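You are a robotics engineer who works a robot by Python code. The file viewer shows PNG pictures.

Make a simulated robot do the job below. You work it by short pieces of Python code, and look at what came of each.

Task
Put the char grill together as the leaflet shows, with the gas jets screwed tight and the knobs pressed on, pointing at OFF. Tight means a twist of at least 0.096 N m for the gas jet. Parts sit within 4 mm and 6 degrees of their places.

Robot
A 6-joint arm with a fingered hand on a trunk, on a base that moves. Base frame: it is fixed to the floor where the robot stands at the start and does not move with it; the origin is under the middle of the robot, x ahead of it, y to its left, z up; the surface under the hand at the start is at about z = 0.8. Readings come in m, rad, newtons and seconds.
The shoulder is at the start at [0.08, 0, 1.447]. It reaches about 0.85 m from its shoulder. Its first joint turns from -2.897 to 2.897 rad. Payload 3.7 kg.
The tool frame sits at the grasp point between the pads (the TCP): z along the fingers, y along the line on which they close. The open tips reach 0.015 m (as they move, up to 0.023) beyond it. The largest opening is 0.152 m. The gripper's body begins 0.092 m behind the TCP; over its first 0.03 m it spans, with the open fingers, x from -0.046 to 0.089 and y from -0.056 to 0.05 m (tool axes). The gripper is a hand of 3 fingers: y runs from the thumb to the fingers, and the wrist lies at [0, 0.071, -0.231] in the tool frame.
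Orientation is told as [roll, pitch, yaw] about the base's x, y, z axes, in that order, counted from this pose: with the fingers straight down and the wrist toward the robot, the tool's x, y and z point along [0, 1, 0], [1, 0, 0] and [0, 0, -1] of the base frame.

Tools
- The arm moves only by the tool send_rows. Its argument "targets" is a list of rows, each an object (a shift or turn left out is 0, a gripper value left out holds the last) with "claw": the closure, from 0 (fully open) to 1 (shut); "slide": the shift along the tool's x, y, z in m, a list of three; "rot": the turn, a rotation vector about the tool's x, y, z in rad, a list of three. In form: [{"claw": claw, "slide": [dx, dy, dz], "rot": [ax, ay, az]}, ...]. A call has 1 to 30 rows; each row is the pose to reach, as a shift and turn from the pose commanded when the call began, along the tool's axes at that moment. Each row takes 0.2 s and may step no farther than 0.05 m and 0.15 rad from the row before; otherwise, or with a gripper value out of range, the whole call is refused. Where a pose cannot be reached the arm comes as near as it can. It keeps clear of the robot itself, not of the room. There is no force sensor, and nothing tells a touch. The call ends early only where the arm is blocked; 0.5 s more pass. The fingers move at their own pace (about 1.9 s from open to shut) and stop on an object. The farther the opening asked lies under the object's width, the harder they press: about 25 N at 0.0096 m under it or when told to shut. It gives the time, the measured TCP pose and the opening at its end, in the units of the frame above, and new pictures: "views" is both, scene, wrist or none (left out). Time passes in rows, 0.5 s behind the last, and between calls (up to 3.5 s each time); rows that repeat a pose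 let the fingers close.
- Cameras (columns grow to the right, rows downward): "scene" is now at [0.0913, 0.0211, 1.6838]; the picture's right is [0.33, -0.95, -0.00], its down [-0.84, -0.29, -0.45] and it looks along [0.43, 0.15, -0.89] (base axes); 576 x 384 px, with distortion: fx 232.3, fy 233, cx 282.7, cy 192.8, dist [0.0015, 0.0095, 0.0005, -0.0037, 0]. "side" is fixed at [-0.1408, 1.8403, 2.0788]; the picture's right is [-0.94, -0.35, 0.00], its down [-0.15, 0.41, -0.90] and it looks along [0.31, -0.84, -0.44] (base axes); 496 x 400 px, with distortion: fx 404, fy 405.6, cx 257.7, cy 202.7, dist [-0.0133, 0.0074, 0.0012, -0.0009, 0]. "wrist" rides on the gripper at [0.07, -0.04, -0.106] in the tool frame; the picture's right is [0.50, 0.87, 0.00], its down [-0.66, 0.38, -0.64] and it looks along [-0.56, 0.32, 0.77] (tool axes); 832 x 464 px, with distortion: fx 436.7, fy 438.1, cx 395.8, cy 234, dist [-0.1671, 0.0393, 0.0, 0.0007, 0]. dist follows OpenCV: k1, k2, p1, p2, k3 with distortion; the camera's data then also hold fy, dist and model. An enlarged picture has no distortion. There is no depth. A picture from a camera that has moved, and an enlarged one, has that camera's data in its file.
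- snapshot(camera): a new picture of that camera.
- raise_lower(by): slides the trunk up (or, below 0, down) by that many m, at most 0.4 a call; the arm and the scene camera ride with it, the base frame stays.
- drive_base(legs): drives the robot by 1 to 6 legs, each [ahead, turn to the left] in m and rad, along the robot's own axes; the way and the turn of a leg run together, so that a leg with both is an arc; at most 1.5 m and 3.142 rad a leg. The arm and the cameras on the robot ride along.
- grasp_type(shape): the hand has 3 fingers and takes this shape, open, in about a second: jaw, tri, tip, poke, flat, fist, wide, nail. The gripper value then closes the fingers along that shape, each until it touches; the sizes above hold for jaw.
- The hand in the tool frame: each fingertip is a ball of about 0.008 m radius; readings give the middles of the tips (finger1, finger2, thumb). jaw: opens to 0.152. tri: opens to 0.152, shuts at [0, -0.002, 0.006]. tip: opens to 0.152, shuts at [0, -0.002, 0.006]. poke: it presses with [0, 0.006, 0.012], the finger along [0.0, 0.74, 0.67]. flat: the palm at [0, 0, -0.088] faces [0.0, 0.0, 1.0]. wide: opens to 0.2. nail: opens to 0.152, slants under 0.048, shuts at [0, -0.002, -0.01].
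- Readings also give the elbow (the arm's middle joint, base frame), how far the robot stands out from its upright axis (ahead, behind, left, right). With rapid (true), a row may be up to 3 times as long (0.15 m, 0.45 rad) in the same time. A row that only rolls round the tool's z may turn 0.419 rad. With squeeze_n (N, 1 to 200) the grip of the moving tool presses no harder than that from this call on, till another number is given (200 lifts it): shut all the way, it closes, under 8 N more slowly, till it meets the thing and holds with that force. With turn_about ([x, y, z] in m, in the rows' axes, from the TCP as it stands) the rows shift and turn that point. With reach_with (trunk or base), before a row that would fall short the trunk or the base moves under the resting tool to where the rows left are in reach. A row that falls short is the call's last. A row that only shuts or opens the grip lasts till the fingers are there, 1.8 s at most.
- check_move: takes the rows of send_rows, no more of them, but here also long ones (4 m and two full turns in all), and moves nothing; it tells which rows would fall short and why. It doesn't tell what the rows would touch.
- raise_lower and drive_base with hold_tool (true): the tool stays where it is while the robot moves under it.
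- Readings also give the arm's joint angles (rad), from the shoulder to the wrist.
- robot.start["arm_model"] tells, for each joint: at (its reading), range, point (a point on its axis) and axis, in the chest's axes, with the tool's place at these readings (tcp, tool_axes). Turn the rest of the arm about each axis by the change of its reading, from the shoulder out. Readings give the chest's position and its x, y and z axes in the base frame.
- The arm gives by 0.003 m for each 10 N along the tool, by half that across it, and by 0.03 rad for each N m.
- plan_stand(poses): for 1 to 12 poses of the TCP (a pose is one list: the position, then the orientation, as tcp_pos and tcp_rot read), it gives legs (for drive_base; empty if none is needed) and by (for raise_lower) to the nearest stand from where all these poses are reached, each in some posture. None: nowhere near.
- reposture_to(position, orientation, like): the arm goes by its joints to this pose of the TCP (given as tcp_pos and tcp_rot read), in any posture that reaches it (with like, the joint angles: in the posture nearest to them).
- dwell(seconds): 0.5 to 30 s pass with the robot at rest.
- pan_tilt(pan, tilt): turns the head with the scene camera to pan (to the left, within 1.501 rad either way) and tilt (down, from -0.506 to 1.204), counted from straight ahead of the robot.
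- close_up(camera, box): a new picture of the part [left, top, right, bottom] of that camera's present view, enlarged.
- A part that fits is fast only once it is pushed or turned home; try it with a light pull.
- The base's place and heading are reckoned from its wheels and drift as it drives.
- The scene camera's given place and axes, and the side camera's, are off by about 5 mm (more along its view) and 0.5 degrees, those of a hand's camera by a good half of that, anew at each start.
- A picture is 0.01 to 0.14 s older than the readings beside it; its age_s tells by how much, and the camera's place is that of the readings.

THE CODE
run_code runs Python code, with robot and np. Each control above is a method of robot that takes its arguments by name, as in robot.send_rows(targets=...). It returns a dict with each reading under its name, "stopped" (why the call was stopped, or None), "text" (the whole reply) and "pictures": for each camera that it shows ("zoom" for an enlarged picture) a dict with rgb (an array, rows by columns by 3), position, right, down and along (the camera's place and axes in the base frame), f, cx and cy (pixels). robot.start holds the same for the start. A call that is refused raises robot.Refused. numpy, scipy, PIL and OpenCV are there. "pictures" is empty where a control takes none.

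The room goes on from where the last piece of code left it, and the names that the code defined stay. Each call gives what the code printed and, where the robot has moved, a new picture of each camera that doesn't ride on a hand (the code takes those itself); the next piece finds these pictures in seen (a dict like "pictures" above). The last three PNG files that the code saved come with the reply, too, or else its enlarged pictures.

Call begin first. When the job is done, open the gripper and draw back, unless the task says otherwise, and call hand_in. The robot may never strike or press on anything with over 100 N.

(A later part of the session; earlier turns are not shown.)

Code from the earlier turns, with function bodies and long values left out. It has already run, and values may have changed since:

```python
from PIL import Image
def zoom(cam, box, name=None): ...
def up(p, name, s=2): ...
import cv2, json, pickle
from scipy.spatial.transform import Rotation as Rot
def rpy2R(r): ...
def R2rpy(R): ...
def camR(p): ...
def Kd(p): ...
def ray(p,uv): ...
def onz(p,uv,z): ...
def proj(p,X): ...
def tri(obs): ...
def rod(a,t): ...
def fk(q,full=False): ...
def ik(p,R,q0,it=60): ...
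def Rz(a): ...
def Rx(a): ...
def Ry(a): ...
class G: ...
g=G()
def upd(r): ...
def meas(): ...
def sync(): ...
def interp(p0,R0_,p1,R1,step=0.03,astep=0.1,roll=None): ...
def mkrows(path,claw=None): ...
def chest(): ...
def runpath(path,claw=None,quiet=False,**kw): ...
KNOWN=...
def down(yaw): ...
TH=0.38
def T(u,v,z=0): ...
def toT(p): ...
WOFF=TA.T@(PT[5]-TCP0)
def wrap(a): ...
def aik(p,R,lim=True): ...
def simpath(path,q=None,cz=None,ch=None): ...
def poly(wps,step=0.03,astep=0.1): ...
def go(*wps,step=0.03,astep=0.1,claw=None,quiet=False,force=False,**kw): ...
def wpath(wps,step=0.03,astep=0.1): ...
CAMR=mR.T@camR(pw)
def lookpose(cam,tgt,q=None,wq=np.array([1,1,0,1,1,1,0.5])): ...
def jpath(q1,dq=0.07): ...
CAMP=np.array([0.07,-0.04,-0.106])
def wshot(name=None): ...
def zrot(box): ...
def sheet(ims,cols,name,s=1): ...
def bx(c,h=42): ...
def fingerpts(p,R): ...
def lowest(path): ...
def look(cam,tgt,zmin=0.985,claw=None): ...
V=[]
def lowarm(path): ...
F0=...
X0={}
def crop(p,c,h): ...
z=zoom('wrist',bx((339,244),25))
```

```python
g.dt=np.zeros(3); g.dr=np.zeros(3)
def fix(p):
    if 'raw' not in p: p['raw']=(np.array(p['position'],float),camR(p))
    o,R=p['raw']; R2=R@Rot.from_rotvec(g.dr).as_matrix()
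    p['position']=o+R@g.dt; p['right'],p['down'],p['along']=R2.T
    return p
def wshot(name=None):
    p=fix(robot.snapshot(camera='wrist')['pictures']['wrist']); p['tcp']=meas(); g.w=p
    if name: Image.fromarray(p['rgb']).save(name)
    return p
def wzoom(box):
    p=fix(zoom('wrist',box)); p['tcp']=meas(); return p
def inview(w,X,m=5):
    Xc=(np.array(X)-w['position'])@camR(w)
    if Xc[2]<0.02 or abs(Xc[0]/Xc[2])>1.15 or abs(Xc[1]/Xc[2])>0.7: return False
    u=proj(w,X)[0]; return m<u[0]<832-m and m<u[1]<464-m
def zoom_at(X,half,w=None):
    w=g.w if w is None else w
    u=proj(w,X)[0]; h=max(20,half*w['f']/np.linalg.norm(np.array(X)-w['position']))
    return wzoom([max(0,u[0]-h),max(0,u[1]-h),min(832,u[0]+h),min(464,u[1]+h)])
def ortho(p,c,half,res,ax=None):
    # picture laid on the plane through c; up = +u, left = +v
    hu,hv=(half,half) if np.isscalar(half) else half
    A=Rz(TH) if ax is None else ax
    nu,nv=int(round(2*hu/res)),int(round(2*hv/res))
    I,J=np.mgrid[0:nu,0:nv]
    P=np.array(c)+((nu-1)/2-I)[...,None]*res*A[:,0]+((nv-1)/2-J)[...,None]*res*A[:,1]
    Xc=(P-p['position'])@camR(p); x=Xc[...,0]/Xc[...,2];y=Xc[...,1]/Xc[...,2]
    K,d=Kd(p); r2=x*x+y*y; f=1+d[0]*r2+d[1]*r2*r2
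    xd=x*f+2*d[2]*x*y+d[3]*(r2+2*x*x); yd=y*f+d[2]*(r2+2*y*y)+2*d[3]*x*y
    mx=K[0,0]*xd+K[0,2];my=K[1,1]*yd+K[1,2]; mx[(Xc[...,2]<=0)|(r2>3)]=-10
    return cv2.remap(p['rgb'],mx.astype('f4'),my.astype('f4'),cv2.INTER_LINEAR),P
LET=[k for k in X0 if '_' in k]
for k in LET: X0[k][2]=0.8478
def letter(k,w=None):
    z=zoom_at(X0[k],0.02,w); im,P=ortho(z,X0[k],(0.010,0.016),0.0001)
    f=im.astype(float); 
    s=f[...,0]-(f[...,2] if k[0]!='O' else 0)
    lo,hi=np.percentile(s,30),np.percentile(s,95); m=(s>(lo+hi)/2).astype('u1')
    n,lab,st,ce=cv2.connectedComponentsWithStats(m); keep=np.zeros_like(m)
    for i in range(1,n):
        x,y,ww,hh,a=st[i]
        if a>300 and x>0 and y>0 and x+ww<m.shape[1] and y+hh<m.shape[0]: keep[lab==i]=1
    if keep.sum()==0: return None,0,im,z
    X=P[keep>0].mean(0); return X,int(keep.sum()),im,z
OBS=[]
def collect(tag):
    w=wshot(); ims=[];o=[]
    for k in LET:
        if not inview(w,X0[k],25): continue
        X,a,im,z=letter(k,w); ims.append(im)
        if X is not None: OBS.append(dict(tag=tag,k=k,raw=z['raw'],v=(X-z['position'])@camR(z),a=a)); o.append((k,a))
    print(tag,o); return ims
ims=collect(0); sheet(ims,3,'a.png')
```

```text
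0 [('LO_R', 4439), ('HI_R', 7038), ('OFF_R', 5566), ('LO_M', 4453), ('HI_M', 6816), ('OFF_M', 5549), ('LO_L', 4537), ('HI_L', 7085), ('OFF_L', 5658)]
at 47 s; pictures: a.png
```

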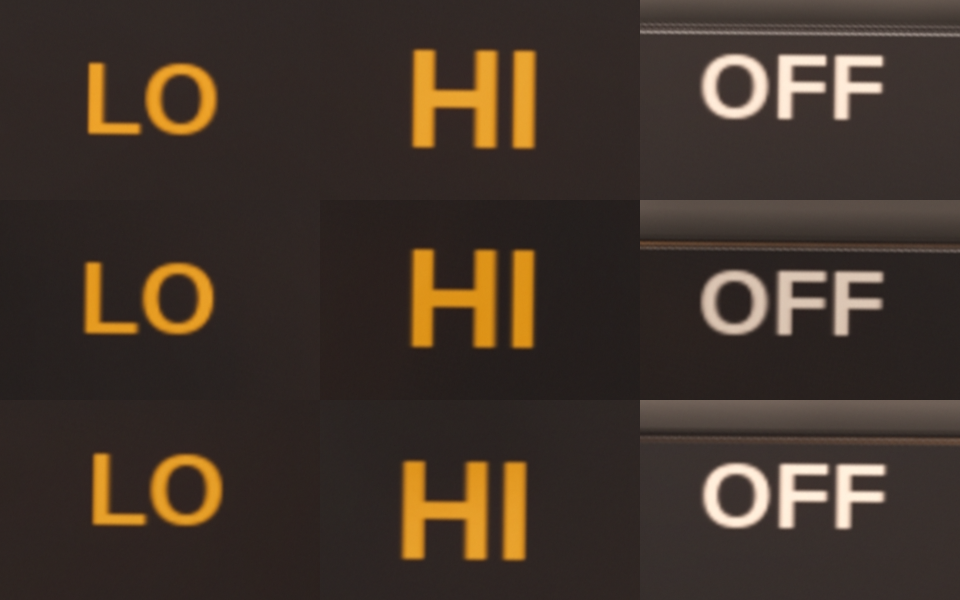

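```python
rng=np.random.default_rng(1)
c,C=chest(); cands=[]
tg=T(0.35,-0.047,0.848)
for i in range(6000):
    q=np.array([rng.uniform(-1.3,0.3),rng.uniform(-0.3,0.9),0,rng.uniform(0.6,2.3),rng.uniform(-1.5,1.2),rng.uniform(-1.88,-0.6),rng.uniform(-2.85,-0.8)])
    p,R=fk(q);p=c+C@p;R=C@R
    if fingerpts(p,R)[:,2].min()<0.985 or (p+R@WOFF)[2]<1.12: continue
    cp=p+R@CAMP; d=(tg-cp)@(R@CAMR)
    if d[2]<0.1 or d[2]>0.4 or abs(d[0]/d[2])>0.3 or not -0.35<d[1]/d[2]<0.15: continue
    cands.append((q,p,R,cp))
print(len(cands))
sel=[]; Rs=[g.R]
for k in range(9):
    j=max(range(len(cands)),key=lambda j:min(Rot.from_matrix(R.T@cands[j][2]).magnitude() for R in Rs)); sel.append(cands[j]);Rs.append(cands[j][2])
for s in sel: print(s[0].round(2),toT(s[3]).round(3),R2rpy(s[2]).round(2))
```

```text
5
[-1.07 -0.03  0.    2.3  -1.48 -1.7  -2.61] [ 0.318 -0.045  1.248] [0.45 0.66 2.95]
[-0.09  0.1   0.    2.19 -0.31 -1.75 -2.74] [ 0.365 -0.233  1.122] [ 0.01 -0.1   2.69]
[-0.58  0.77  0.    0.8  -1.28 -1.81 -2.52] [ 0.548 -0.102  1.204] [1.   0.2  2.63]
[-0.71 -0.03  0.    2.26 -0.93 -1.83 -2.53] [ 0.333 -0.109  1.157] [0.25 0.18 2.72]
[-0.88  0.3   0.    1.88 -1.22 -1.8  -2.69] [ 0.431 -0.029  1.222] [0.53 0.35 2.9 ]
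[-0.88  0.3   0.    1.88 -1.22 -1.8  -2.69] [ 0.431 -0.029  1.222] [0.53 0.35 2.9 ]
[-0.88  0.3   0.    1.88 -1.22 -1.8  -2.69] [ 0.431 -0.029  1.222] [0.53 0.35 2.9 ]
[-0.88  0.3   0.    1.88 -1.22 -1.8  -2.69] [ 0.431 -0.029  1.222] [0.53 0.35 2.9 ]
[-0.88  0.3   0.    1.88 -1.22 -1.8  -2.69] [ 0.431 -0.029  1.222] [0.53 0.35 2.9 ]
at 47 s; pictures: none, as the robot has not moved
```

```python
cands=[]
for i in range(5000):
    cam=T(rng.uniform(0.25,0.65),rng.uniform(-0.3,0.2),rng.uniform(1.08,1.24))
    a=tg+rng.normal(0,0.03,3)*[1,1,0]-cam; dist=np.linalg.norm(a); a/=dist
    if dist>0.40 or a[2]>-0.65: continue
    x=np.cross(a,[0.01,0.02,1]);x/=np.linalg.norm(x);y=np.cross(a,x)
    R=np.array([x,y,a]).T@Rz(rng.uniform(0,6.283))@Rx(-0.1)@CAMR.T; p=cam-R@CAMP
    if fingerpts(p,R)[:,2].min()<0.98 or (p+R@WOFF)[2]<1.15: continue
    for qq,m,k in aik(C.T@(p-c),C.T@R):
        if m>0.1 and k==(1,-1) and qq[3]>0.4 and qq[5]<-0.3: cands.append((qq,p,R,cam))
print(len(cands))
sel=[]; Rs=[g.R]
for k in range(11):
    j=max(range(len(cands)),key=lambda j:min(Rot.from_matrix(R.T@cands[j][2]).magnitude() for R in Rs)); sel.append(cands[j]);Rs.append(cands[j][2])
sel.sort(key=lambda s:s[0][6])
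for s in sel: print(s[0].round(2),toT(s[3]).round(3),R2rpy(s[2]).round(2))
```

```text
236
[-0.35 -0.01  0.    2.38 -0.7  -1.79 -2.69] [ 0.322 -0.188  1.17 ] [0.15 0.12 2.63]
[-1.64 -0.56  0.    2.45 -1.31 -1.5  -2.57] [ 0.27  -0.009  1.196] [ 0.73  0.46 -2.38]
[-1.37 -0.3   0.    2.31 -1.43 -1.71 -2.41] [ 0.274 -0.028  1.191] [ 0.51  0.6  -3.02]
[ 0.34 -0.33  0.    2.46  1.15 -1.79  1.55] [ 0.354 -0.055  1.182] [ 0.5   0.3  -1.51]
[-0.92 -0.11  0.    2.38  0.33 -1.83  1.75] [0.348 0.192 1.128] [ 0.41 -0.32 -0.88]
[ 0.63  0.05  0.    2.08  1.29 -1.63  2.14] [ 0.407 -0.269  1.178] [-0.    0.61 -2.3 ]
[-0.27  0.5   0.    1.7   0.69 -1.85  2.26] [ 0.607 -0.006  1.16 ] [-0.04  0.   -1.66]
[-1.31 -0.19  0.    2.36 -0.34 -1.54  2.37] [0.354 0.175 1.142] [ 0.7  -0.32 -1.52]
[-0.28  0.08  0.    2.29  0.13 -1.7   2.53] [ 0.481 -0.103  1.163] [ 0.29 -0.08 -2.3 ]
[-1.29  0.13  0.    1.89 -0.8  -1.65  2.74] [0.437 0.166 1.139] [ 0.92 -0.35 -2.17]
[ 0.15  0.25  0.    1.99  0.31 -1.78  2.89] [ 0.453 -0.269  1.11 ] [-0.12 -0.17 -2.85]
at 47 s; pictures: none, as the robot has not moved
```

```python
def jgo(q,zmin=0.975,claw=None,quiet=False):
    sync(); path=jpath(np.array(q,float)); lo=lowest(path)
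    if lo<zmin: raise RuntimeError('low %.3f'%lo)
    t=robot.check_move(targets=mkrows(path[:30]))['text'] if len(path)<=30 else ''
    if 'would fall' in t: raise RuntimeError(t)
    return runpath(path,claw=claw,quiet=quiet)
for i in [0,2,1]:
    try:
        jgo(sel[i][0]); collect(10+i); V.append(g.w)
    except RuntimeError as e: print(i,e)
sheet([v['rgb'] for v in V[2:]],2,'a.png',0.7)
for i in range(3,11):
    path=jpath(sel[i][0]); print(i,len(path),lowest(path), np.array([toT(p) for p,_ in path]).min(0),np.array([toT(p) for p,_ in path]).max(0))
```

```text
at [0.3704 0.0061 1.0531] rpy [0.148 0.122 2.628] d [-1.6  2.7  2.3] da [ 0.002 -0.006  0.   ] w 0.1504 cz 1.4471
10 [('HI_R', 7136), ('OFF_R', 5423), ('LO_M', 4343), ('HI_M', 7023), ('OFF_M', 5406), ('LO_L', 4432), ('HI_L', 7071), ('OFF_L', 5497)]
at [0.3019 0.0898 1.0629] rpy [ 0.518  0.609 -3.025] d [ 1.1 -0.5 -1.5] da [-0.005 -0.004 -0.008] w 0.1504 cz 1.4471
12 [('LO_R', 4456), ('HI_R', 7214), ('OFF_R', 5670), ('LO_M', 4415), ('HI_M', 7025), ('OFF_M', 5617), ('LO_L', 4464), ('HI_L', 4207), ('OFF_L', 5721)]
at [0.2798 0.0924 1.065 ] rpy [ 0.726  0.462 -2.377] d [-0.1 -0.8 -0.6] da [0.002 0.006 0.003] w 0.1504 cz 1.4466
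11 [('LO_R', 4515), ('HI_R', 7406), ('OFF_R', 5665), ('LO_M', 4489), ('HI_M', 7259), ('OFF_M', 5610), ('LO_L', 4490), ('HI_L', 7201), ('OFF_L', 5797)]
3 59 0.9374492808794946 [ 0.2688 -0.0529  0.9805] [0.3852 0.0915 1.053 ]
4 62 0.9478444103938931 [ 0.2799 -0.0091  1.0033] [0.3883 0.182  1.062 ]
5 68 0.9281776037218026 [ 0.2849 -0.1924  0.9758] [0.4756 0.1011 1.0675]
6 70 0.9260201901240085 [ 0.2909 -0.0084  0.9795] [0.5502 0.1786 1.0566]
7 71 0.9620420744412743 [ 0.2926 -0.0086  1.0254] [0.3937 0.186  1.1301]
8 73 0.9565304144659771 [ 0.2935 -0.1046  1.0169] [0.4727 0.1162 1.1121]
9 76 0.9546189716640144 [ 0.2952 -0.0086  1.023 ] [0.4374 0.1855 1.1356]
10 78 0.941921805264158 [ 0.2936 -0.1922  1.0027] [0.4882 0.0933 1.0644]
at 56 s; pictures: scene, side, a.png
```

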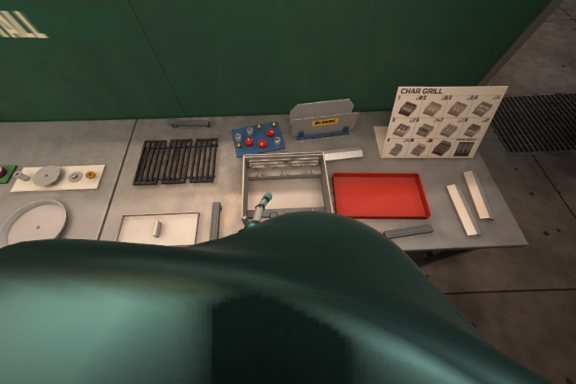

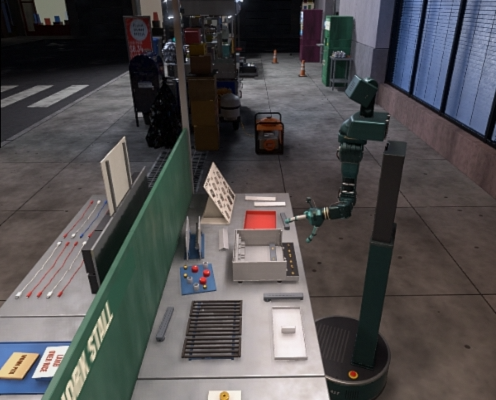

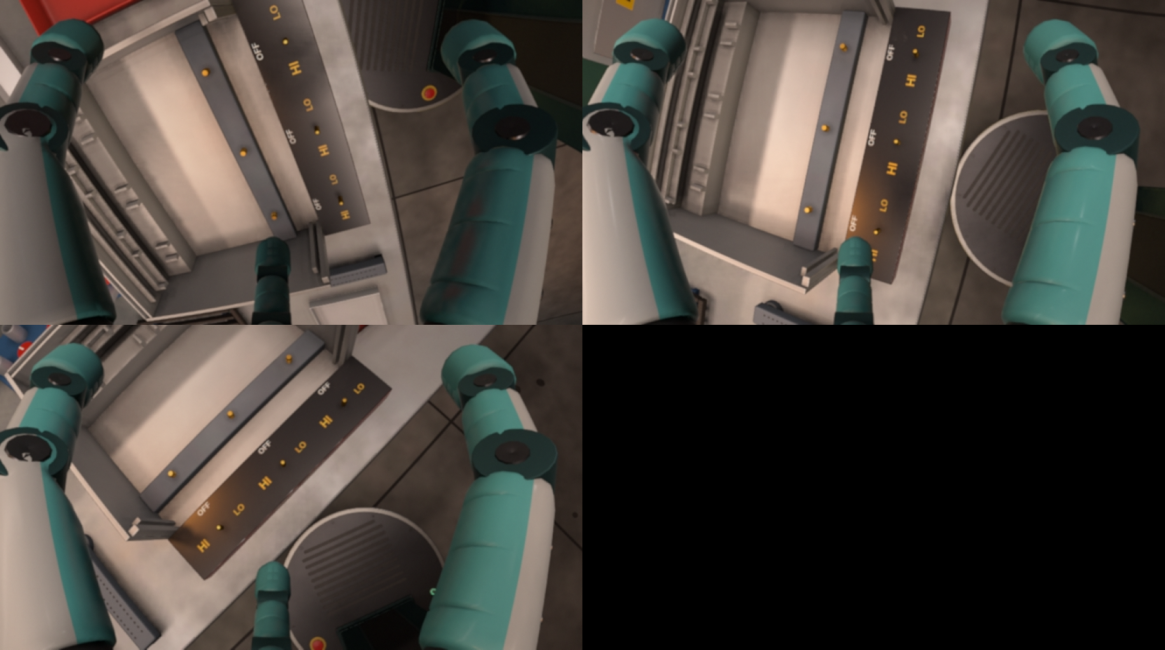

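```python
def flip(q1=None):
    q=np.array(g.r['joint angles'],float); s=np.sign(q[6])
    qa=np.array([q[0] if q1 is None else q1,0.2,0,2.1,0,-1.5,q[6]]); qb=qa.copy(); qb[6]=-s*2.3
    jgo(qa,quiet=True); jgo(qb)
for j7 in np.arange(-3,3.1,1):
    p,R=fk(np.array([-0.4,0.2,0,2.1,0,-1.5,j7])); print(toT(c+C@p),fingerpts(c+C@p,C@R)[:,2].min())
flip(-0.5)
for i in [8,6,10,5,3,4,7,9]:
    try:
        jgo(sel[i][0],0.972); collect(10+i); V.append(g.w)
    except RuntimeError as e: print(i,e)
```

```text
[ 0.4897 -0.0091  1.0465] 1.0196380171183241
[0.5258 0.0638 1.0852] 1.0331983318818154
[0.5886 0.0587 1.1497] 1.0763925043243474
[ 0.6202 -0.0198  1.1806] 1.0868378128242204
[ 0.5917 -0.0994  1.1496] 1.0763737031269753
[ 0.5293 -0.107   1.0852] 1.0331475129707526
[ 0.4902 -0.0356  1.0465] 1.0196924159835081
Traceback (most recent call last):
  File "code27", line 8, in <module>
    flip(-0.5)
    ~~~~^^^^^^
  File "code27", line 5, in flip
    jgo(qa,quiet=True); jgo(qb)
    ~~~^^^^^^^^^^^^^^^
  File "code26", line 4, in jgo
    if lo<zmin: raise RuntimeError('low %.3f'%lo)
                ^^^^^^^^^^^^^^^^^^^^^^^^^^^^^^^^^
RuntimeError: low 0.949
at 56 s; pictures: none, as the robot has not moved
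```

```python
BOX={'table':([0.268,-1.0,0.7],[1.0,2,0.852]),'body':([0.378,-0.205,0.8],[0.642,0.11,0.96]),'panel':([0.30,-0.205,0.8],[0.38,0.11,0.875]),
'rack':([0.79,-0.44,0.8],[0.93,-0.07,0.96]),'leaflet':([0.68,-0.96,0.8],[0.9,-0.51,1.1]),'wall':([0.985,-3,0],[1.1,3,1.5])}
g.off=np.zeros(3); g.dth=0.0
def handsph(claw):
    rt=0.008+0.076*(1-claw); rk=0.046+0.028*(1-claw)
    P=[[0,0,-0.125,0.056],[0.07,-0.04,-0.112,0.022],[0.05,-0.03,-0.14,0.025],[0,0.03,-0.18,0.042],[0,0.071,-0.231,0.045]]
    for a in np.radians([30,150,270]):
        for r_,z_,s_ in [(rt,0.006,0.009),((rt+rk)/2,-0.014,0.011),(rk,-0.035,0.013),((rk+0.043)/2,-0.06,0.012),(0.043,-0.085,0.013)]:
            P.append([r_*np.cos(a),r_*np.sin(a),z_,s_])
    return np.array(P)
def boxd(P,lo,hi):
    d=np.maximum(np.array(lo)-P,P-np.array(hi)); return np.linalg.norm(np.maximum(d,0),axis=1)+np.minimum(d.max(1),0)
def clear(path,claw=None,skip=(),extra=None,cz=None):
    H=handsph(g.claw if claw is None else claw)
    if extra is not None: H=np.vstack([H,extra])
    c,C=chest(); c=c.copy()
    if cz is not None: c[2]=cz
    best=(9,None,None); q=np.array(g.r['joint angles'],float)
    for i,(p,R) in enumerate(path):
        P=p+H[:,:3]@R.T; rad=H[:,3]
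        so=aik(C.T@(p-c),C.T@R,False)
        if so:
            q=min(so,key=lambda s:np.abs(s[0]-q).sum())[0]; pts=fk(q,True)[2]; e=c+C@pts[2]; w=c+C@pts[4]
            P=np.vstack([P]+[e+(w-e)*t for t in (0,0.25,0.5,0.75)]); rad=np.r_[rad,0.06,0.05,0.045,0.045]
        PT_=toT(P)
        for k,(lo,hi) in BOX.items():
            if k in skip: continue
            d=boxd(PT_,lo,hi)-rad
            if d.min()<best[0]: best=(round(float(d.min()),4),k,(i,int(d.argmin())))
    return best
def jgo(q,cmin=0.012,claw=None,quiet=False,extra=None):
    sync(); path=jpath(np.array(q,float)); cl=clear(path,claw,extra=extra)
    if cl[0]<cmin: raise RuntimeError('close %s'%(cl,))
    t=robot.check_move(targets=mkrows(path[:30]))['text']
    if 'would fall' in t: raise RuntimeError(t)
    return runpath(path,claw=claw,quiet=quiet)
flip(-0.5)
for i in [8,6,10,5,3,4,7,9]:
    try:
        jgo(sel[i][0]); collect(10+i); V.append(g.w)
    except RuntimeError as e: print(i,e)
```

```text
at [0.498  0.1439 1.0673] rpy [ 0.568 -0.079 -2.037] d [ 1.  -3.5 -0.2] da [ 0.002 -0.003 -0.006] w 0.1504 cz 1.4463
at [0.4238 0.0719 1.0426] rpy [ 0.291 -0.078 -2.294] d [ 0.2  1.2 -1.9] da [-0.001 -0.003  0.006] w 0.1504 cz 1.4463
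18 [('LO_R', 4355), ('HI_R', 6930), ('OFF_R', 5560), ('LO_M', 4423), ('HI_M', 7067), ('OFF_M', 5569), ('LO_L', 4460), ('HI_L', 6976), ('OFF_L', 5520)]
at [0.4902 0.187  1.057 ] rpy [-0.044  0.005 -1.659] d [1.4 0.1 0.8] da [0.003 0.005 0.   ] w 0.1504 cz 1.4463
16 [('LO_R', 4423), ('HI_R', 6778), ('OFF_R', 5495), ('LO_M', 4426), ('HI_M', 7007), ('OFF_M', 5586), ('LO_L', 4499), ('HI_L', 6827), ('OFF_L', 5612)]
at [ 0.44   -0.0175  1.0198] rpy [-0.126 -0.174 -2.854] d [-3.3  0.4 -0.7] da [ 0.004  0.003 -0.003] w 0.1504 cz 1.4463
20 [('LO_R', 3853), ('HI_R', 7072), ('OFF_R', 5608), ('LO_M', 4451), ('HI_M', 7094), ('OFF_M', 5605), ('LO_L', 4569), ('HI_L', 7216), ('OFF_L', 5657)]
at [ 0.4456 -0.0311  1.0681] rpy [ 0.007  0.607 -2.298] d [ 2.  -0.2  0.9] da [-0.004 -0.006 -0.003] w 0.1504 cz 1.4463
15 [('LO_R', 4356), ('HI_R', 7144), ('LO_M', 4436), ('HI_M', 7361), ('OFF_M', 6159), ('LO_L', 4592), ('HI_L', 7288), ('OFF_L', 5952)]
at [0.3361 0.0789 1.0494] rpy [ 0.504  0.295 -1.505] d [-2.   0.4  1.1] da [-0.002 -0.003  0.004] w 0.1504 cz 1.4463
13 [('LO_R', 4346), ('HI_R', 7080), ('OFF_R', 5492), ('LO_M', 4397), ('HI_M', 7061), ('OFF_M', 5485), ('LO_L', 4366), ('HI_L', 6963), ('OFF_L', 5376)]
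at [0.2868 0.2346 1.0198] rpy [ 0.408 -0.316 -0.876] d [ 2.4 -0.3 -0.8] da [ 0.     0.005 -0.001] w 0.1504 cz 1.4463
14 [('LO_R', 4695), ('HI_R', 7336), ('OFF_R', 5782), ('LO_M', 4549), ('HI_M', 6916), ('OFF_M', 5670), ('LO_L', 4359), ('HI_L', 6630), ('OFF_L', 5465)]
at [0.2799 0.2167 1.0338] rpy [ 0.701 -0.315 -1.52 ] d [-1.9 -1.2 -0.3] da [ 0.002 -0.    -0.   ] w 0.1504 cz 1.4463
17 [('LO_R', 4678), ('HI_R', 7329), ('OFF_R', 5749), ('LO_M', 4558), ('HI_M', 7218), ('OFF_M', 5641), ('LO_L', 4427), ('HI_L', 7007), ('OFF_L', 5459)]
at [0.3348 0.2298 1.0392] rpy [ 0.917 -0.356 -2.174] d [1.5 1.7 0.1] da [-0.002  0.001 -0.004] w 0.1504 cz 1.4465
19 [('LO_R', 4659), ('HI_R', 7341), ('OFF_R', 5745), ('LO_M', 4562), ('HI_M', 7135), ('OFF_M', 5664), ('LO_L', 4414), ('HI_L', 6731), ('OFF_L', 5955)]
at 96 s; pictures: scene, side, 220_zoom.png, 221_zoom.png, 222_zoom.png
```

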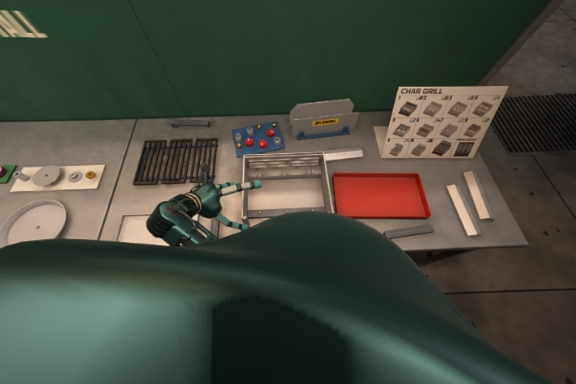

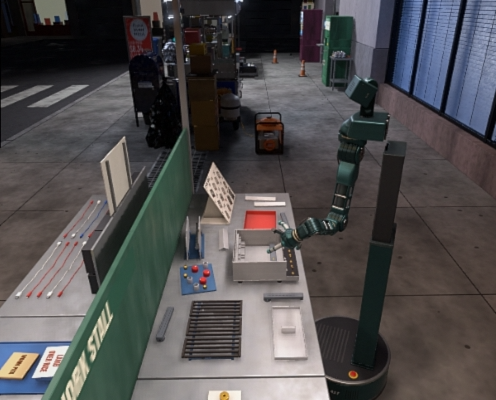

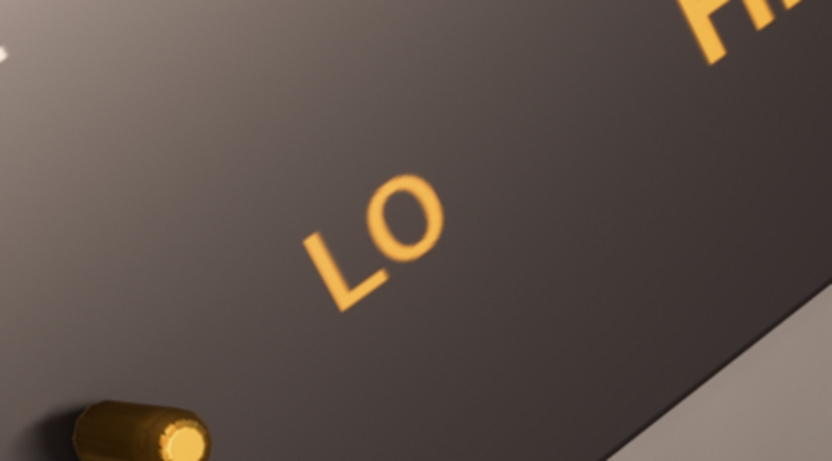

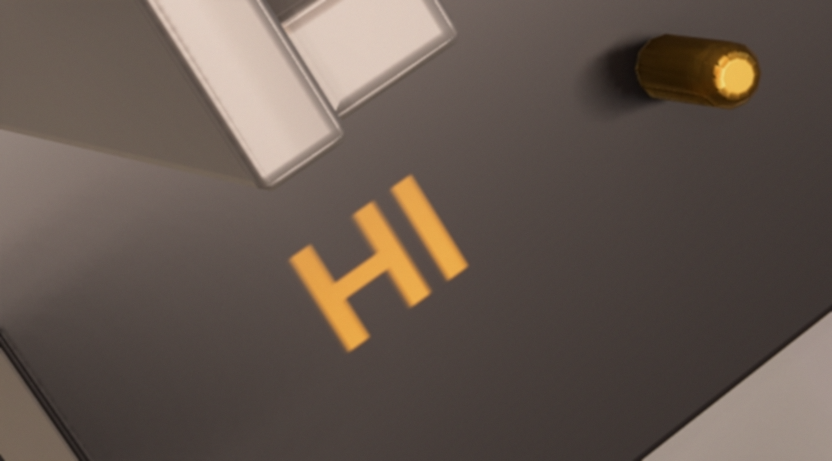

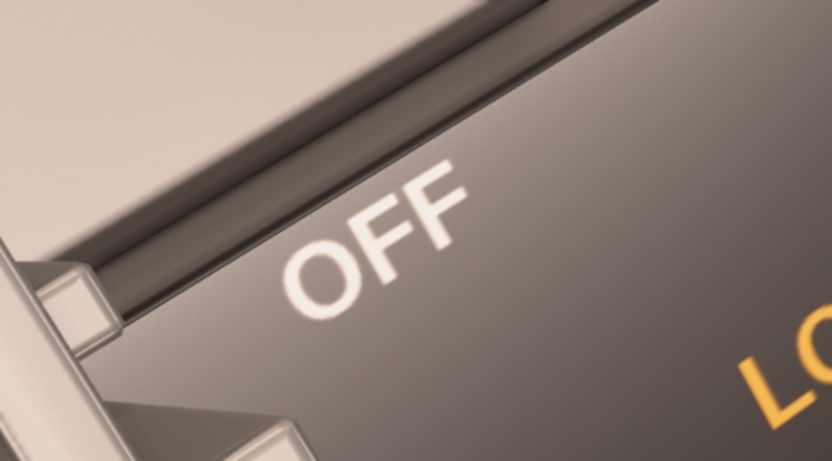

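```python
from scipy.optimize import least_squares
med={k:np.median([o['a'] for o in OBS if o['k']==k]) for k in LET}
O2=[o for o in OBS if abs(o['a']/med[o['k']]-1)<0.07]
tags=sorted({o['tag'] for o in O2}); print(len(OBS),len(O2))
def resid(x,pv=False):
    dt,dr=x[:3],x[3:6]; P=x[6:6+27].reshape(9,3); out=[]
    for o in O2:
        t,R=o['raw']; t=t+R@dt; R=R@Rot.from_rotvec(dr).as_matrix()
        if pv:
            e=x[33+6*tags.index(o['tag']):][:6]; t=t+e[:3]; R=Rot.from_rotvec(e[3:]).as_matrix()@R
        Xc=(P[LET.index(o['k'])]-t)@R; v=o['v']
        out+=list((Xc[:2]/Xc[2]-v[:2]/v[2])*Xc[2]*1000)
    if pv:
        out=list(np.array(out)/0.06)
        for i in range(len(tags)):
            e=x[33+6*i:][:6]; out+=list(e[:3]/0.0005)+list(e[3:]/0.002)
    return np.array(out)
x0=np.r_[np.zeros(6),np.array([X0[k] for k in LET]).ravel()]
print('before',np.std(resid(x0)))
s=least_squares(resid,x0,loss='soft_l1',f_scale=0.5); print('mount',s.x[:6],'rms mm',np.std(resid(s.x)))
s2=least_squares(lambda x:resid(x,True),np.r_[s.x,np.zeros(6*len(tags))],loss='soft_l1',f_scale=2,x_scale=1e-3)
print('mount',s2.x[:6],'rms',np.std(resid(s2.x,True)[:2*len(O2)])*0.06)
print(np.sqrt(np.diag(np.linalg.inv(s2.jac.T@s2.jac)))[:9])
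print((s2.x[33:].reshape(-1,6)*1000).round(1))
for k,P in zip(LET,s2.x[6:33].reshape(9,3)): print(k,toT(P))
```

```text
106 103
before 1.9761563645740272
mount [ 0.0024  0.0013  0.0052  0.0022 -0.0032  0.0024] rms mm 0.882463190021501
mount [ 0.0025  0.0009  0.0064  0.0015 -0.0024 -0.0043] rms 0.025042713974926967
[0.0004 0.0004 0.002  0.001  0.0012 0.0015 0.0004 0.0007 0.0005]
[[-0.1  0.3 -0.7 -2.8 -1.2  0.3]
 [ 0.6  0.5 -0.2  2.5 -1.3  0.8]
 [-0.3  0.2  0.1 -1.7  0.4  0.5]
 [-0.5 -0.7  0.5 -1.   3.2  0.8]
 [-0.2  1.  -0.9  0.4 -0.4 -0.9]
 [ 0.6 -0.1 -0.3  2.  -0.2 -0. ]
 [-0.1 -0.1  0.4  1.8  1.2  0.3]
 [-0.3 -0.5  0.1 -6.5  1.1 -1.8]
 [-0.   0.7  0.4  0.6 -1.6  1.5]
 [-0.3 -0.2  0.2 -0.4  0.7 -0.1]
 [ 0.3 -0.3  0.2  0.2 -0.4  1.2]
 [ 0.5 -0.7 -0.   2.5 -1.4  0.1]]
LO_R [ 0.3369 -0.1764  0.8454]
HI_R [ 0.3377 -0.1177  0.8455]
OFF_R [ 0.3679 -0.1469  0.8454]
LO_M [ 0.3377 -0.0753  0.8456]
HI_M [ 0.3384 -0.0166  0.8457]
OFF_M [ 0.3686 -0.0457  0.8456]
LO_L [0.3385 0.0258 0.8458]
HI_L [0.3392 0.0845 0.8459]
OFF_L [0.3694 0.0554 0.8458]
at 96 s; pictures: none, as the robot has not moved
```

```python
g.dt,g.dr=s2.x[:3].copy(),s2.x[3:6].copy()
for k,P in zip(LET,s2.x[6:33].reshape(9,3)): X0[k]=P.copy()
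def qfor(p,R,side=None):
    c,C=chest(); so=[s for s in aik(C.T@(np.array(p)-c),C.T@R) if s[2]==(1,-1)]
    if not so: raise RuntimeError('no ik')
    return so[0][0]
def blank(): Image.fromarray(np.zeros((8,8,3),'u1')).save('a.png')
jgo(qfor(T(0.40,-0.046,1.02),down(-2.0)))
collect(30)
BOX['body']=([0.378,-0.205,0.8],[0.642,0.11,0.96])
for i,(pp,yw) in enumerate([(T(0.36,-0.046,0.91),-2.0),(T(0.355,-0.046,0.905),-1.5),(T(0.355,-0.046,0.905),-2.6),(T(0.36,-0.046,0.96),-2.3)]):
    sync()
    try:
        go((pp,down(yw)),step=0.02); collect(31+i); V.append(g.w)
    except RuntimeError as e: print(e)
sheet([v['rgb'] for v in V[-4:]],2,'a.png',0.7)
```

```text
Traceback (most recent call last):
  File "code30", line 9, in <module>
    jgo(qfor(T(0.40,-0.046,1.02),down(-2.0)))
    ~~~^^^^^^^^^^^^^^^^^^^^^^^^^^^^^^^^^^^^^^
  File "code28", line 34, in jgo
    if cl[0]<cmin: raise RuntimeError('close %s'%(cl,))
                   ^^^^^^^^^^^^^^^^^^^^^^^^^^^^^^^^^^^^
RuntimeError: close (-0.0102, 'body', (8, 15))
at 96 s; pictures: none, as the robot has not moved
```

```python
def safe(*wps,cmin=0.012,skip=(),extra=None,step=0.03,astep=0.1,claw=None,quiet=False):
    sync(); path=poly(wps,step,astep); cl=clear(path,claw,skip,extra)
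    if cl[0]<cmin: raise RuntimeError('close %s'%(cl,))
    return go(*wps,step=step,astep=astep,claw=claw,quiet=quiet)
jgo(qfor(T(0.47,0.0,1.06),down(-2.0)))
safe((T(0.40,-0.046,1.0),down(-2.0)))
collect(30)
del BOX['body']
BOX.update({'wallL':([0.378,0.098,0.8],[0.642,0.11,0.96]),'wallR':([0.378,-0.205,0.8],[0.642,-0.19,0.96]),'wallB':([0.575,-0.205,0.8],[0.642,0.11,0.96]),
 'postL':([0.378,0.088,0.8],[0.405,0.11,0.96]),'postR':([0.378,-0.205,0.8],[0.405,-0.18,0.96])})
for i,(pp,yw) in enumerate([(T(0.355,-0.046,0.91),-2.0),(T(0.355,-0.046,0.905),-1.5),(T(0.355,-0.046,0.905),-2.6),(T(0.36,-0.046,0.96),-2.3)]):
    try:
        safe((pp,down(yw)),step=0.02); collect(31+i); V.append(g.w)
    except RuntimeError as e: print(e)
sheet([v['rgb'] for v in V[-4:]],2,'a.png',0.7)
```

```text
Traceback (most recent call last):
  File "code31", line 6, in <module>
    jgo(qfor(T(0.47,0.0,1.06),down(-2.0)))
    ~~~^^^^^^^^^^^^^^^^^^^^^^^^^^^^^^^^^^^
  File "code28", line 34, in jgo
    if cl[0]<cmin: raise RuntimeError('close %s'%(cl,))
                   ^^^^^^^^^^^^^^^^^^^^^^^^^^^^^^^^^^^^
RuntimeError: close (0.0107, 'body', (6, 15))
at 96 s; pictures: none, as the robot has not moved
```

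```python
upd(robot.raise_lower(by=0.03)); print(g.r['chest position'],g.r['tcp_pos'])
jgo(qfor(T(0.47,0.0,1.09),down(-2.0)))
safe((T(0.40,-0.046,1.0),down(-2.0)))
collect(30)
del BOX['body']
BOX.update({'wallL':([0.378,0.098,0.8],[0.642,0.11,0.96]),'wallR':([0.378,-0.205,0.8],[0.642,-0.19,0.96]),'wallB':([0.575,-0.205,0.8],[0.642,0.11,0.96]),
 'postL':([0.378,0.088,0.8],[0.405,0.11,0.96]),'postR':([0.378,-0.205,0.8],[0.405,-0.18,0.96])})
for i,(pp,yw) in enumerate([(T(0.355,-0.046,0.91),-2.0),(T(0.355,-0.046,0.905),-1.5),(T(0.355,-0.046,0.905),-2.6),(T(0.36,-0.046,0.96),-2.3)]):
    try:
        safe((pp,down(yw)),step=0.02); collect(31+i); V.append(g.w)
    except RuntimeError as e: print(e)
sheet([v['rgb'] for v in V[-4:]],2,'a.png',0.7)
```

```text
[0.0004, -0.0009, 1.4766] [0.3342, 0.2296, 1.0693]
at [0.4355 0.1747 1.0914] rpy [ 0.002  0.005 -1.999] d [-1.   0.2  1.2] da [ 0.003 -0.004  0.001] w 0.1504 cz 1.4766
at [0.3888 0.1057 0.9991] rpy [-0.004  0.003 -1.999] d [ 0.3  0.1 -0.9] da [0.004 0.002 0.001] w 0.1504 cz 1.4771
30 [('LO_R', 4326), ('HI_R', 6796), ('OFF_R', 5371), ('LO_M', 4309), ('HI_M', 6884), ('OFF_M', 5360), ('LO_L', 4395), ('HI_L', 6833), ('OFF_L', 5437)]
at [0.3462 0.0897 0.9096] rpy [ 0.003 -0.005 -2.001] d [-0.5  0.7 -0.4] da [-0.006 -0.001 -0.001] w 0.1504 cz 1.4771
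31 [('LO_R', 10137), ('HI_R', 6493), ('LO_M', 4275), ('HI_M', 6550), ('OFF_M', 5260), ('LO_L', 4347), ('HI_L', 6802), ('OFF_L', 5347)]
at [0.347  0.087  0.9035] rpy [-0.001 -0.004 -1.506] d [ 0.3 -2.  -1.5] da [-0.004  0.001 -0.006] w 0.1504 cz 1.4771
32 [('LO_R', 4385), ('HI_R', 6490), ('OFF_R', 5344), ('LO_M', 4284), ('HI_M', 6600), ('OFF_M', 5315), ('LO_L', 4349)]
at [0.3478 0.0881 0.9077] rpy [ 0.     0.005 -2.601] d [ 1.1 -0.9  2.7] da [ 0.003 -0.004 -0.001] w 0.1504 cz 1.4771
33 [('LO_M', 4261), ('HI_M', 6540), ('LO_L', 4366), ('HI_L', 6815)]
at [0.3514 0.0912 0.9593] rpy [ 0.004  0.001 -2.298] d [ 0.   0.4 -0.7] da [-0.002 -0.004  0.002] w 0.1504 cz 1.4764
34 [('HI_R', 6776), ('LO_M', 4265), ('HI_M', 6633), ('OFF_M', 5472), ('LO_L', 4316), ('HI_L', 6662), ('OFF_L', 5489)]
at 110 s; pictures: scene, side, a.png
```

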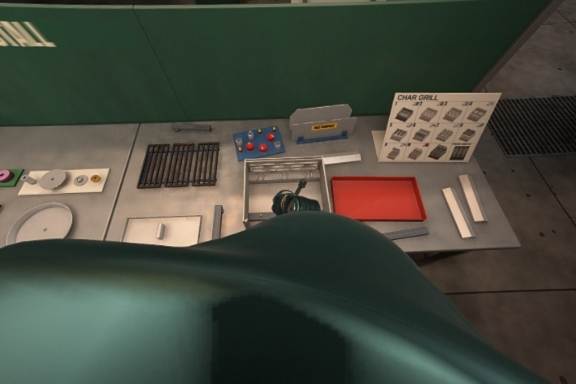

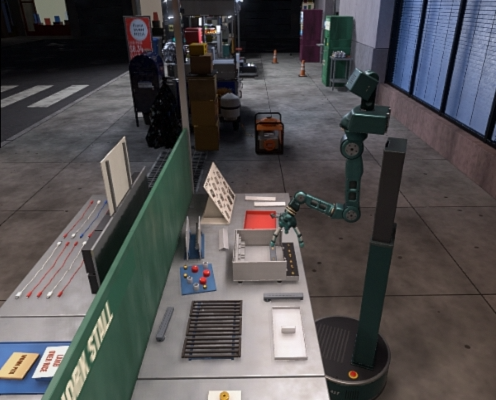

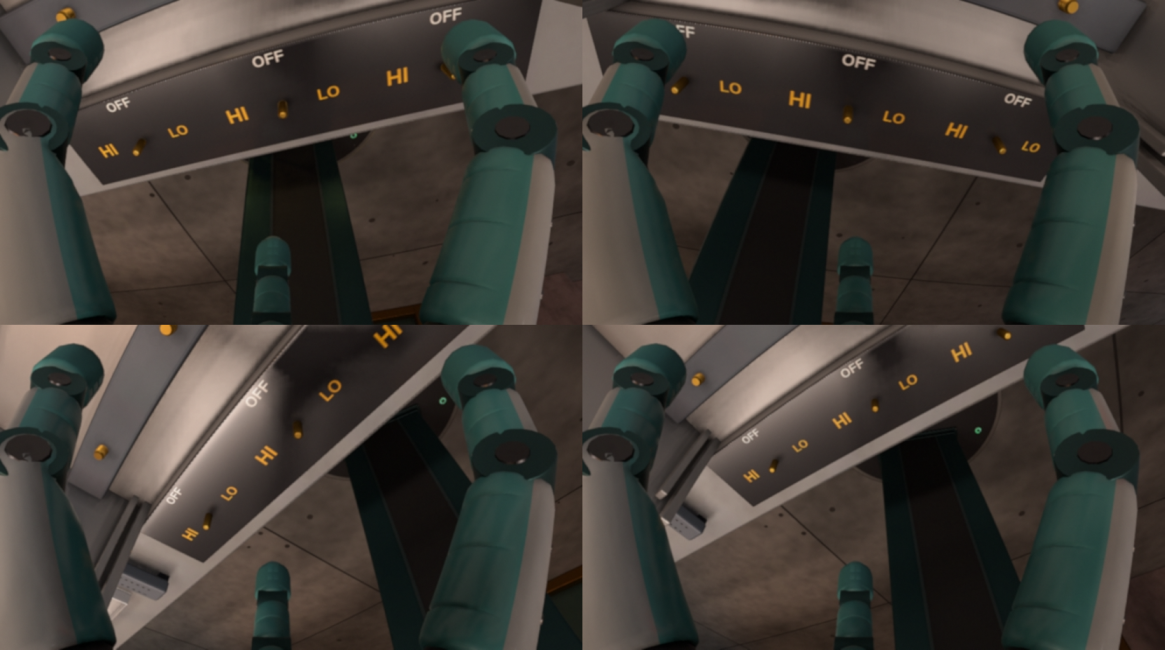

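```python
def calib():
    global O2,tags,s2
    med={k:np.median([o['a'] for o in OBS if o['k']==k]) for k in LET}
    O2=[o for o in OBS if abs(o['a']/med[o['k']]-1)<0.08]
    tags=sorted({o['tag'] for o in O2}); print(len(OBS),len(O2))
    x0=np.r_[g.dt,g.dr,np.array([X0[k] for k in LET]).ravel(),np.zeros(6*len(tags))]
    s2=least_squares(lambda x:resid(x,True),x0,loss='soft_l1',f_scale=2,x_scale=1e-3)
    print('mount',s2.x[:6],'rms',np.std(resid(s2.x,True)[:2*len(O2)])*0.06)
    print(np.sqrt(np.diag(np.linalg.inv(s2.jac.T@s2.jac)))[:9])
    for t,e in zip(tags,(s2.x[33:].reshape(-1,6)*1000).round(1)): print(t,e)
    for k,P in zip(LET,s2.x[6:33].reshape(9,3)): print(k,toT(P))
calib()
print([ (v['tcp'][1].T@(v['raw'][0]-v['tcp'][0])).round(4) for v in V if 'raw' in v][-6:])
blank()
```

```text
141 135
mount [ 0.0023  0.0014  0.0027  0.0015 -0.0018 -0.0057] rms 0.028798164973470954
[0.0003 0.0003 0.0007 0.0009 0.001  0.0013 0.0003 0.0004 0.0005]
0 [-0.1  0.3 -0.7 -4.1 -1.2  0. ]
10 [ 0.5  0.7 -0.3  2.1 -1.3  0.2]
11 [-0.3  0.1  0.  -1.7  0.8  0.2]
12 [-0.5 -0.7  0.4 -0.8  3.   0.4]
13 [-0.4  1.  -1.2  0.2  0.2 -1.4]
14 [ 0.5  0.1 -0.4  2.2  0.1 -0.4]
15 [ 0.1 -0.1  0.5  2.2  1.2 -0.2]
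16 [-0.3 -0.   0.2 -7.1  1.3 -2.7]
17 [-0.1  0.6  0.4  0.4 -1.   1.3]
18 [-0.5 -0.5 -0.1 -1.4  1.1 -0.5]
19 [ 0.2 -0.4  0.3 -0.4  0.1  1.1]
20 [ 0.  -0.5  0.1  1.2 -0.3 -0.3]
30 [ 0.1 -0.3 -0.2  0.2 -0.7  1.7]
31 [-0.1 -0.   0.2 -0.8  0.5 -1.2]
32 [-0.1 -0.2  0.3  1.4 -0.4 -0.8]
33 [ 0.9  0.3 -0.6  0.6 -2.9  4.4]
34 [ 0.2 -0.1  0.7  1.8  0.9  1.1]
LO_R [ 0.3366 -0.1777  0.8456]
HI_R [ 0.3373 -0.1184  0.8456]
OFF_R [ 0.3678 -0.1478  0.8455]
LO_M [ 0.3373 -0.0756  0.8457]
HI_M [ 0.338  -0.0163  0.8458]
OFF_M [ 0.3685 -0.0457  0.8457]
LO_L [0.338  0.0266 0.8459]
HI_L [0.3386 0.0858 0.846 ]
OFF_L [0.3692 0.0564 0.8459]
[array([ 0.0722, -0.0404, -0.106 ]), array([ 0.0699, -0.04  , -0.107 ]), array([ 0.0699, -0.04  , -0.1063]), array([ 0.0704, -0.0406, -0.1079]), array([ 0.0688, -0.0394, -0.1076]), array([ 0.0704, -0.0404, -0.1054])]
at 110 s; pictures: a.png
```

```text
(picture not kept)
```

```python
g.dt,g.dr=s2.x[:3].copy(),s2.x[3:6].copy()
for k,P in zip(LET,s2.x[6:33].reshape(9,3)): X0[k]=P.copy()
r=robot.snapshot(camera='wrist'); print(r['text'], r.keys())
def rel(r,p):
    mp,mR=np.array(r['tcp_pos']),rpy2R(r['tcp_rot']); return (mR.T@(p['position']-mp)).round(4), Rot.from_matrix(mR.T@camR(p)@CAMR.T).as_rotvec().round(4)
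print(g.r['tcp_pos'],g.r['tcp_rot'],rel(g.r,r['pictures']['wrist']))
for i in range(2):
    upd(robot.dwell(seconds=0.5)); r=robot.snapshot(camera='wrist')
    print(g.r['tcp_pos'],g.r['tcp_rot'],rel(g.r,r['pictures']['wrist']),r['pictures']['wrist']['position'])
for i in range(5):
    r=upd(robot.send_rows(targets=[{'slide':[0,0,-0.002 if i%2==0 else 0.002]}]*2,views='wrist'))
    r2=robot.snapshot(camera='wrist')
    print(g.r['tcp_pos'],g.r['tcp_rot'],rel(g.r,r['pictures']['wrist']),r['pictures']['wrist']['position'],r2['pictures']['wrist']['position'])
blank()
```

```text
taken dict_keys(['stopped', 'text', 'taken', 'pictures'])
[0.3514, 0.0912, 0.9593] [0.004, 0.001, -2.298] (array([ 0.0704, -0.0404, -0.1054]), array([-0.0011, -0.0016, -0.001 ]))
[0.3514, 0.0907, 0.9601] [0.002, 0.0, -2.3] (array([ 0.0713, -0.0416, -0.106 ]), array([ 0.0006, -0.0017, -0.002 ])) [0.4321 0.0744 1.0662]
[0.3514, 0.0907, 0.96] [0.002, 0.0, -2.3] (array([ 0.0713, -0.0416, -0.106 ]), array([ 0.0007, -0.0017, -0.0017])) [0.4321 0.0744 1.0661]
[0.3507, 0.0897, 0.9613] [0.002, 0.0, -2.3] (array([ 0.0697, -0.0416, -0.1063]), array([-0.0001, -0.0012, -0.0026])) [0.4302 0.0744 1.0677] [0.4302 0.0744 1.0677]
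[0.3515, 0.0907, 0.9606] [0.002, 0.0, -2.3] (array([ 0.0689, -0.0397, -0.1069]), array([-0.0021, -0.0015, -0.0015])) [0.4292 0.0745 1.0676] [0.4292 0.0745 1.0676]
[0.3523, 0.0907, 0.9628] [0.002, 0.0, -2.3] (array([ 0.0702, -0.0392, -0.1062]), array([-0.0024,  0.0001,  0.    ])) [0.4306 0.0733 1.0691] [0.4306 0.0733 1.0691]
[0.3507, 0.0909, 0.9599] [0.002, 0.0, -2.3] (array([ 0.0703, -0.0415, -0.1059]), array([-0.0023, -0.0003, -0.0032])) [0.4306 0.0751 1.0659] [0.4306 0.0751 1.0659]
[0.3515, 0.092, 0.9616] [0.002, 0.0, -2.3] (array([ 0.0704, -0.0403, -0.1059]), array([-0.0013, -0.0016, -0.0031])) [0.4307 0.0753 1.0676] [0.4307 0.0753 1.0676]
at 114 s; pictures: scene, side, a.png
```

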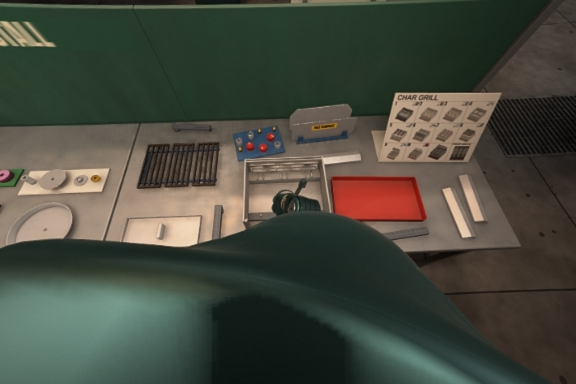

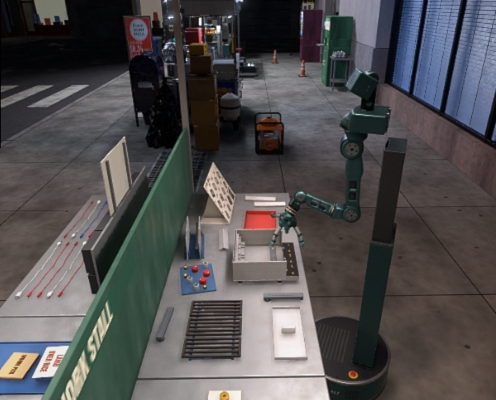

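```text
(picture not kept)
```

```python
rs=[Rot.from_matrix(v['tcp'][1].T@v['raw'][1]) for v in V if 'raw' in v]
NOMR=np.array([[0.5,0.8660254,0],[-0.66341,0.38302,-0.64279],[-0.55667,0.32139,0.76604]]).T
print(np.mean([(Rot.from_matrix(NOMR).inv()*x).as_rotvec() for x in rs],0), np.mean([v['tcp'][1].T@(v['raw'][0]-v['tcp'][0]) for v in V if 'raw' in v],0))
CAMR=Rot.from_matrix(NOMR).as_matrix(); CAMP=np.array([0.0701,-0.0404,-0.1064])
g.Pp=1.0; g.Pr=1.0; g.free=True
def sync(): g.p,g.R=meas(); g.Pp=1.0; g.Pr=1.0
def kal(mp,mR):
    a=g.Pp/(g.Pp+1); g.p=g.p+a*(mp-g.p); g.Pp*=1-a
    b=g.Pr/(g.Pr+1); g.R=Rot.from_rotvec(b*Rot.from_matrix(mR@g.R.T).as_rotvec()).as_matrix()@g.R; g.Pr*=1-b
def runpath(path,claw=None,quiet=False,**kw):
    i=0
    while i<len(path):
        n=min(30,len(path)-i); tot=0;m=0;Rp=g.R
        for p,R in path[i:i+n]:
            tot+=Rot.from_matrix(Rp.T@R).magnitude();Rp=R
            if tot>2.9: break
            m+=1
        seg=path[i:i+m]
        r=upd(robot.send_rows(targets=mkrows(seg,claw),**kw)); i+=m
        L=np.linalg.norm(seg[-1][0]-g.p); A=Rot.from_matrix(seg[-1][1]@g.R.T).magnitude()
        g.p,g.R=seg[-1]; g.Pp+=0.01+(L/0.3)**2*0.6+A*A*0.1; g.Pr+=0.003+0.05*A*A+0.1*L
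        if claw is not None: g.claw=claw
        mp,mR=meas(); dp=mp-g.p; da=Rot.from_matrix(mR@g.R.T).as_rotvec(); g.dp,g.da=dp,da
        extra=[l for l in r['text'].split('\n') if l.split(':')[0] not in KNOWN]
        if r['stopped'] or extra: print('!!',r['stopped'],extra)
        if r['stopped'] or np.linalg.norm(dp)>0.02:
            print('off by',dp,da); sync(); raise RuntimeError('move ended short')
        if g.free: kal(mp,mR)
    if not quiet: print('at T',toT(mp),'rpy',np.array(r['tcp_rot']),'d',(toT(dp)*1000).round(1),'da',(da*1000).round(0),'w',r['width'],'cz',r['chest position'][2])
    return r
def setpose(p):
    R=g.cR@CAMR; o=g.cp+g.cR@CAMP; p['raw']=(o,R); p['tcp']=(g.cp.copy(),g.cR.copy()); return fix(p)
def wshot(name=None):
    p=robot.snapshot(camera='wrist')['pictures']['wrist']
    mR=camR(p)@CAMR.T; mp=p['position']-mR@CAMP
    if g.free:
        if getattr(g,'tshot',None)!=g.r['time']: kal(mp,mR)
        g.cp,g.cR=g.p.copy(),g.R.copy()
    else:
        a,b=meas(); g.cp=(a+mp)/2; g.cR=Rot.from_rotvec(0.5*Rot.from_matrix(mR@b.T).as_rotvec()).as_matrix()@b
    g.tshot=g.r['time']; g.w=setpose(p)
    if name: Image.fromarray(p['rgb']).save(name)
    return p
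def wzoom(box): return setpose(zoom('wrist',box))
def jgo(q,cmin=0.012,claw=None,quiet=False,extra=None):
    path=jpath(np.array(q,float)); cl=clear(path,claw,extra=extra)
    if cl[0]<cmin: raise RuntimeError('close %s'%(cl,))
    t=robot.check_move(targets=mkrows(path[:30]))['text']
    if 'would fall' in t: raise RuntimeError(t)
    return runpath(path,claw=claw,quiet=quiet)
def safe(*wps,cmin=0.012,skip=(),extra=None,step=0.03,astep=0.1,claw=None,quiet=False):
    path=poly(wps,step,astep); cl=clear(path,claw,skip,extra)
    if cl[0]<cmin: raise RuntimeError('close %s'%(cl,))
    return go(*wps,step=step,astep=astep,claw=claw,quiet=quiet)
sync()
safe((T(0.44,-0.046,1.06),down(-2.3)))
for cam in [T(0.08,-0.42,0.88),T(0.05,-0.45,0.9),T(0.05,0.4,0.9),T(0.1,0.45,0.9)]:
    b=lookpose(cam,T(0.6,0,0.25))
    if b is not None: print(toT(cam),b[3],toT(b[1]),clear(jpath(b[3])))
blank()
```

```text
[-0.0013 -0.0008 -0.0006] [ 0.0703 -0.0401 -0.1066]
at T [ 0.4385 -0.0469  1.0598] rpy [ 0.002  0.    -2.3  ] d [-1.5 -0.9 -0.2] da [-1. -1.  0.] w 0.1504 cz 1.4764
[ 0.08 -0.42  0.88] [ 1.0671  0.0135  0.      1.2051  0.3155 -0.5495  2.88  ] [ 0.1526 -0.3622  0.7838] (-0.025, 'table', (14, 15))
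[ 0.05 -0.45  0.9 ] [ 1.186   0.0729  0.      1.2233  0.4087 -0.6741  2.7334] [ 0.1233 -0.3908  0.8052] (-0.0114, 'table', (16, 15))
[0.05 0.4  0.9 ] [-1.8391  0.1728  0.      1.1187  0.3823 -1.1826  1.2791] [0.1271 0.3482 0.8038] (-0.0041, 'table', (20, 5))
[0.1  0.45 0.9 ] [-1.7746  0.3244  0.      0.8763  0.3666 -1.0079  1.3263] [0.1714 0.391  0.8036] (-0.0176, 'table', (16, 15))
at 115 s; pictures: scene, side, a.png
```

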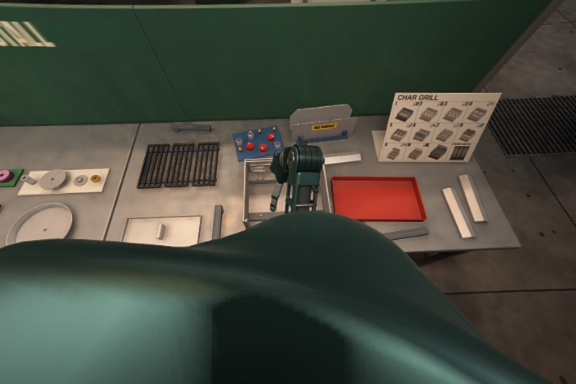

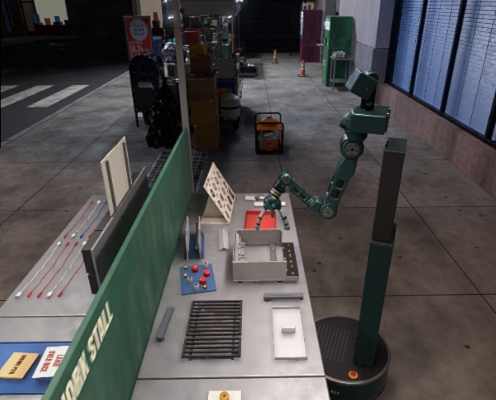

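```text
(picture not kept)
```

```python
qhome=np.array(g.r['joint angles'])
b=lookpose(T(0.03,0.35,0.9),T(0.6,0,0.25)); print(b[3],toT(b[1]))
qa=qhome.copy(); qa[0]=b[3][0]
jgo(qa); jgo(b[3]); p=wshot('a.png')
```

```text
[-1.7898  0.1506  0.      1.1597  0.4413 -1.4817  1.0528] [0.109  0.3038 0.8026]
at T [0.0897 0.3349 1.0646] rpy [-0.002  0.006 -0.721] d [-1.3 -0.1  4.8] da [4. 6. 5.] w 0.1504 cz 1.4757
at T [0.1068 0.3021 0.8019] rpy [ 0.053 -0.234  0.64 ] d [-2.4 -1.  -0.1] da [2. 2. 5.] w 0.1504 cz 1.4766
at 126 s; pictures: scene, side, a.png
```

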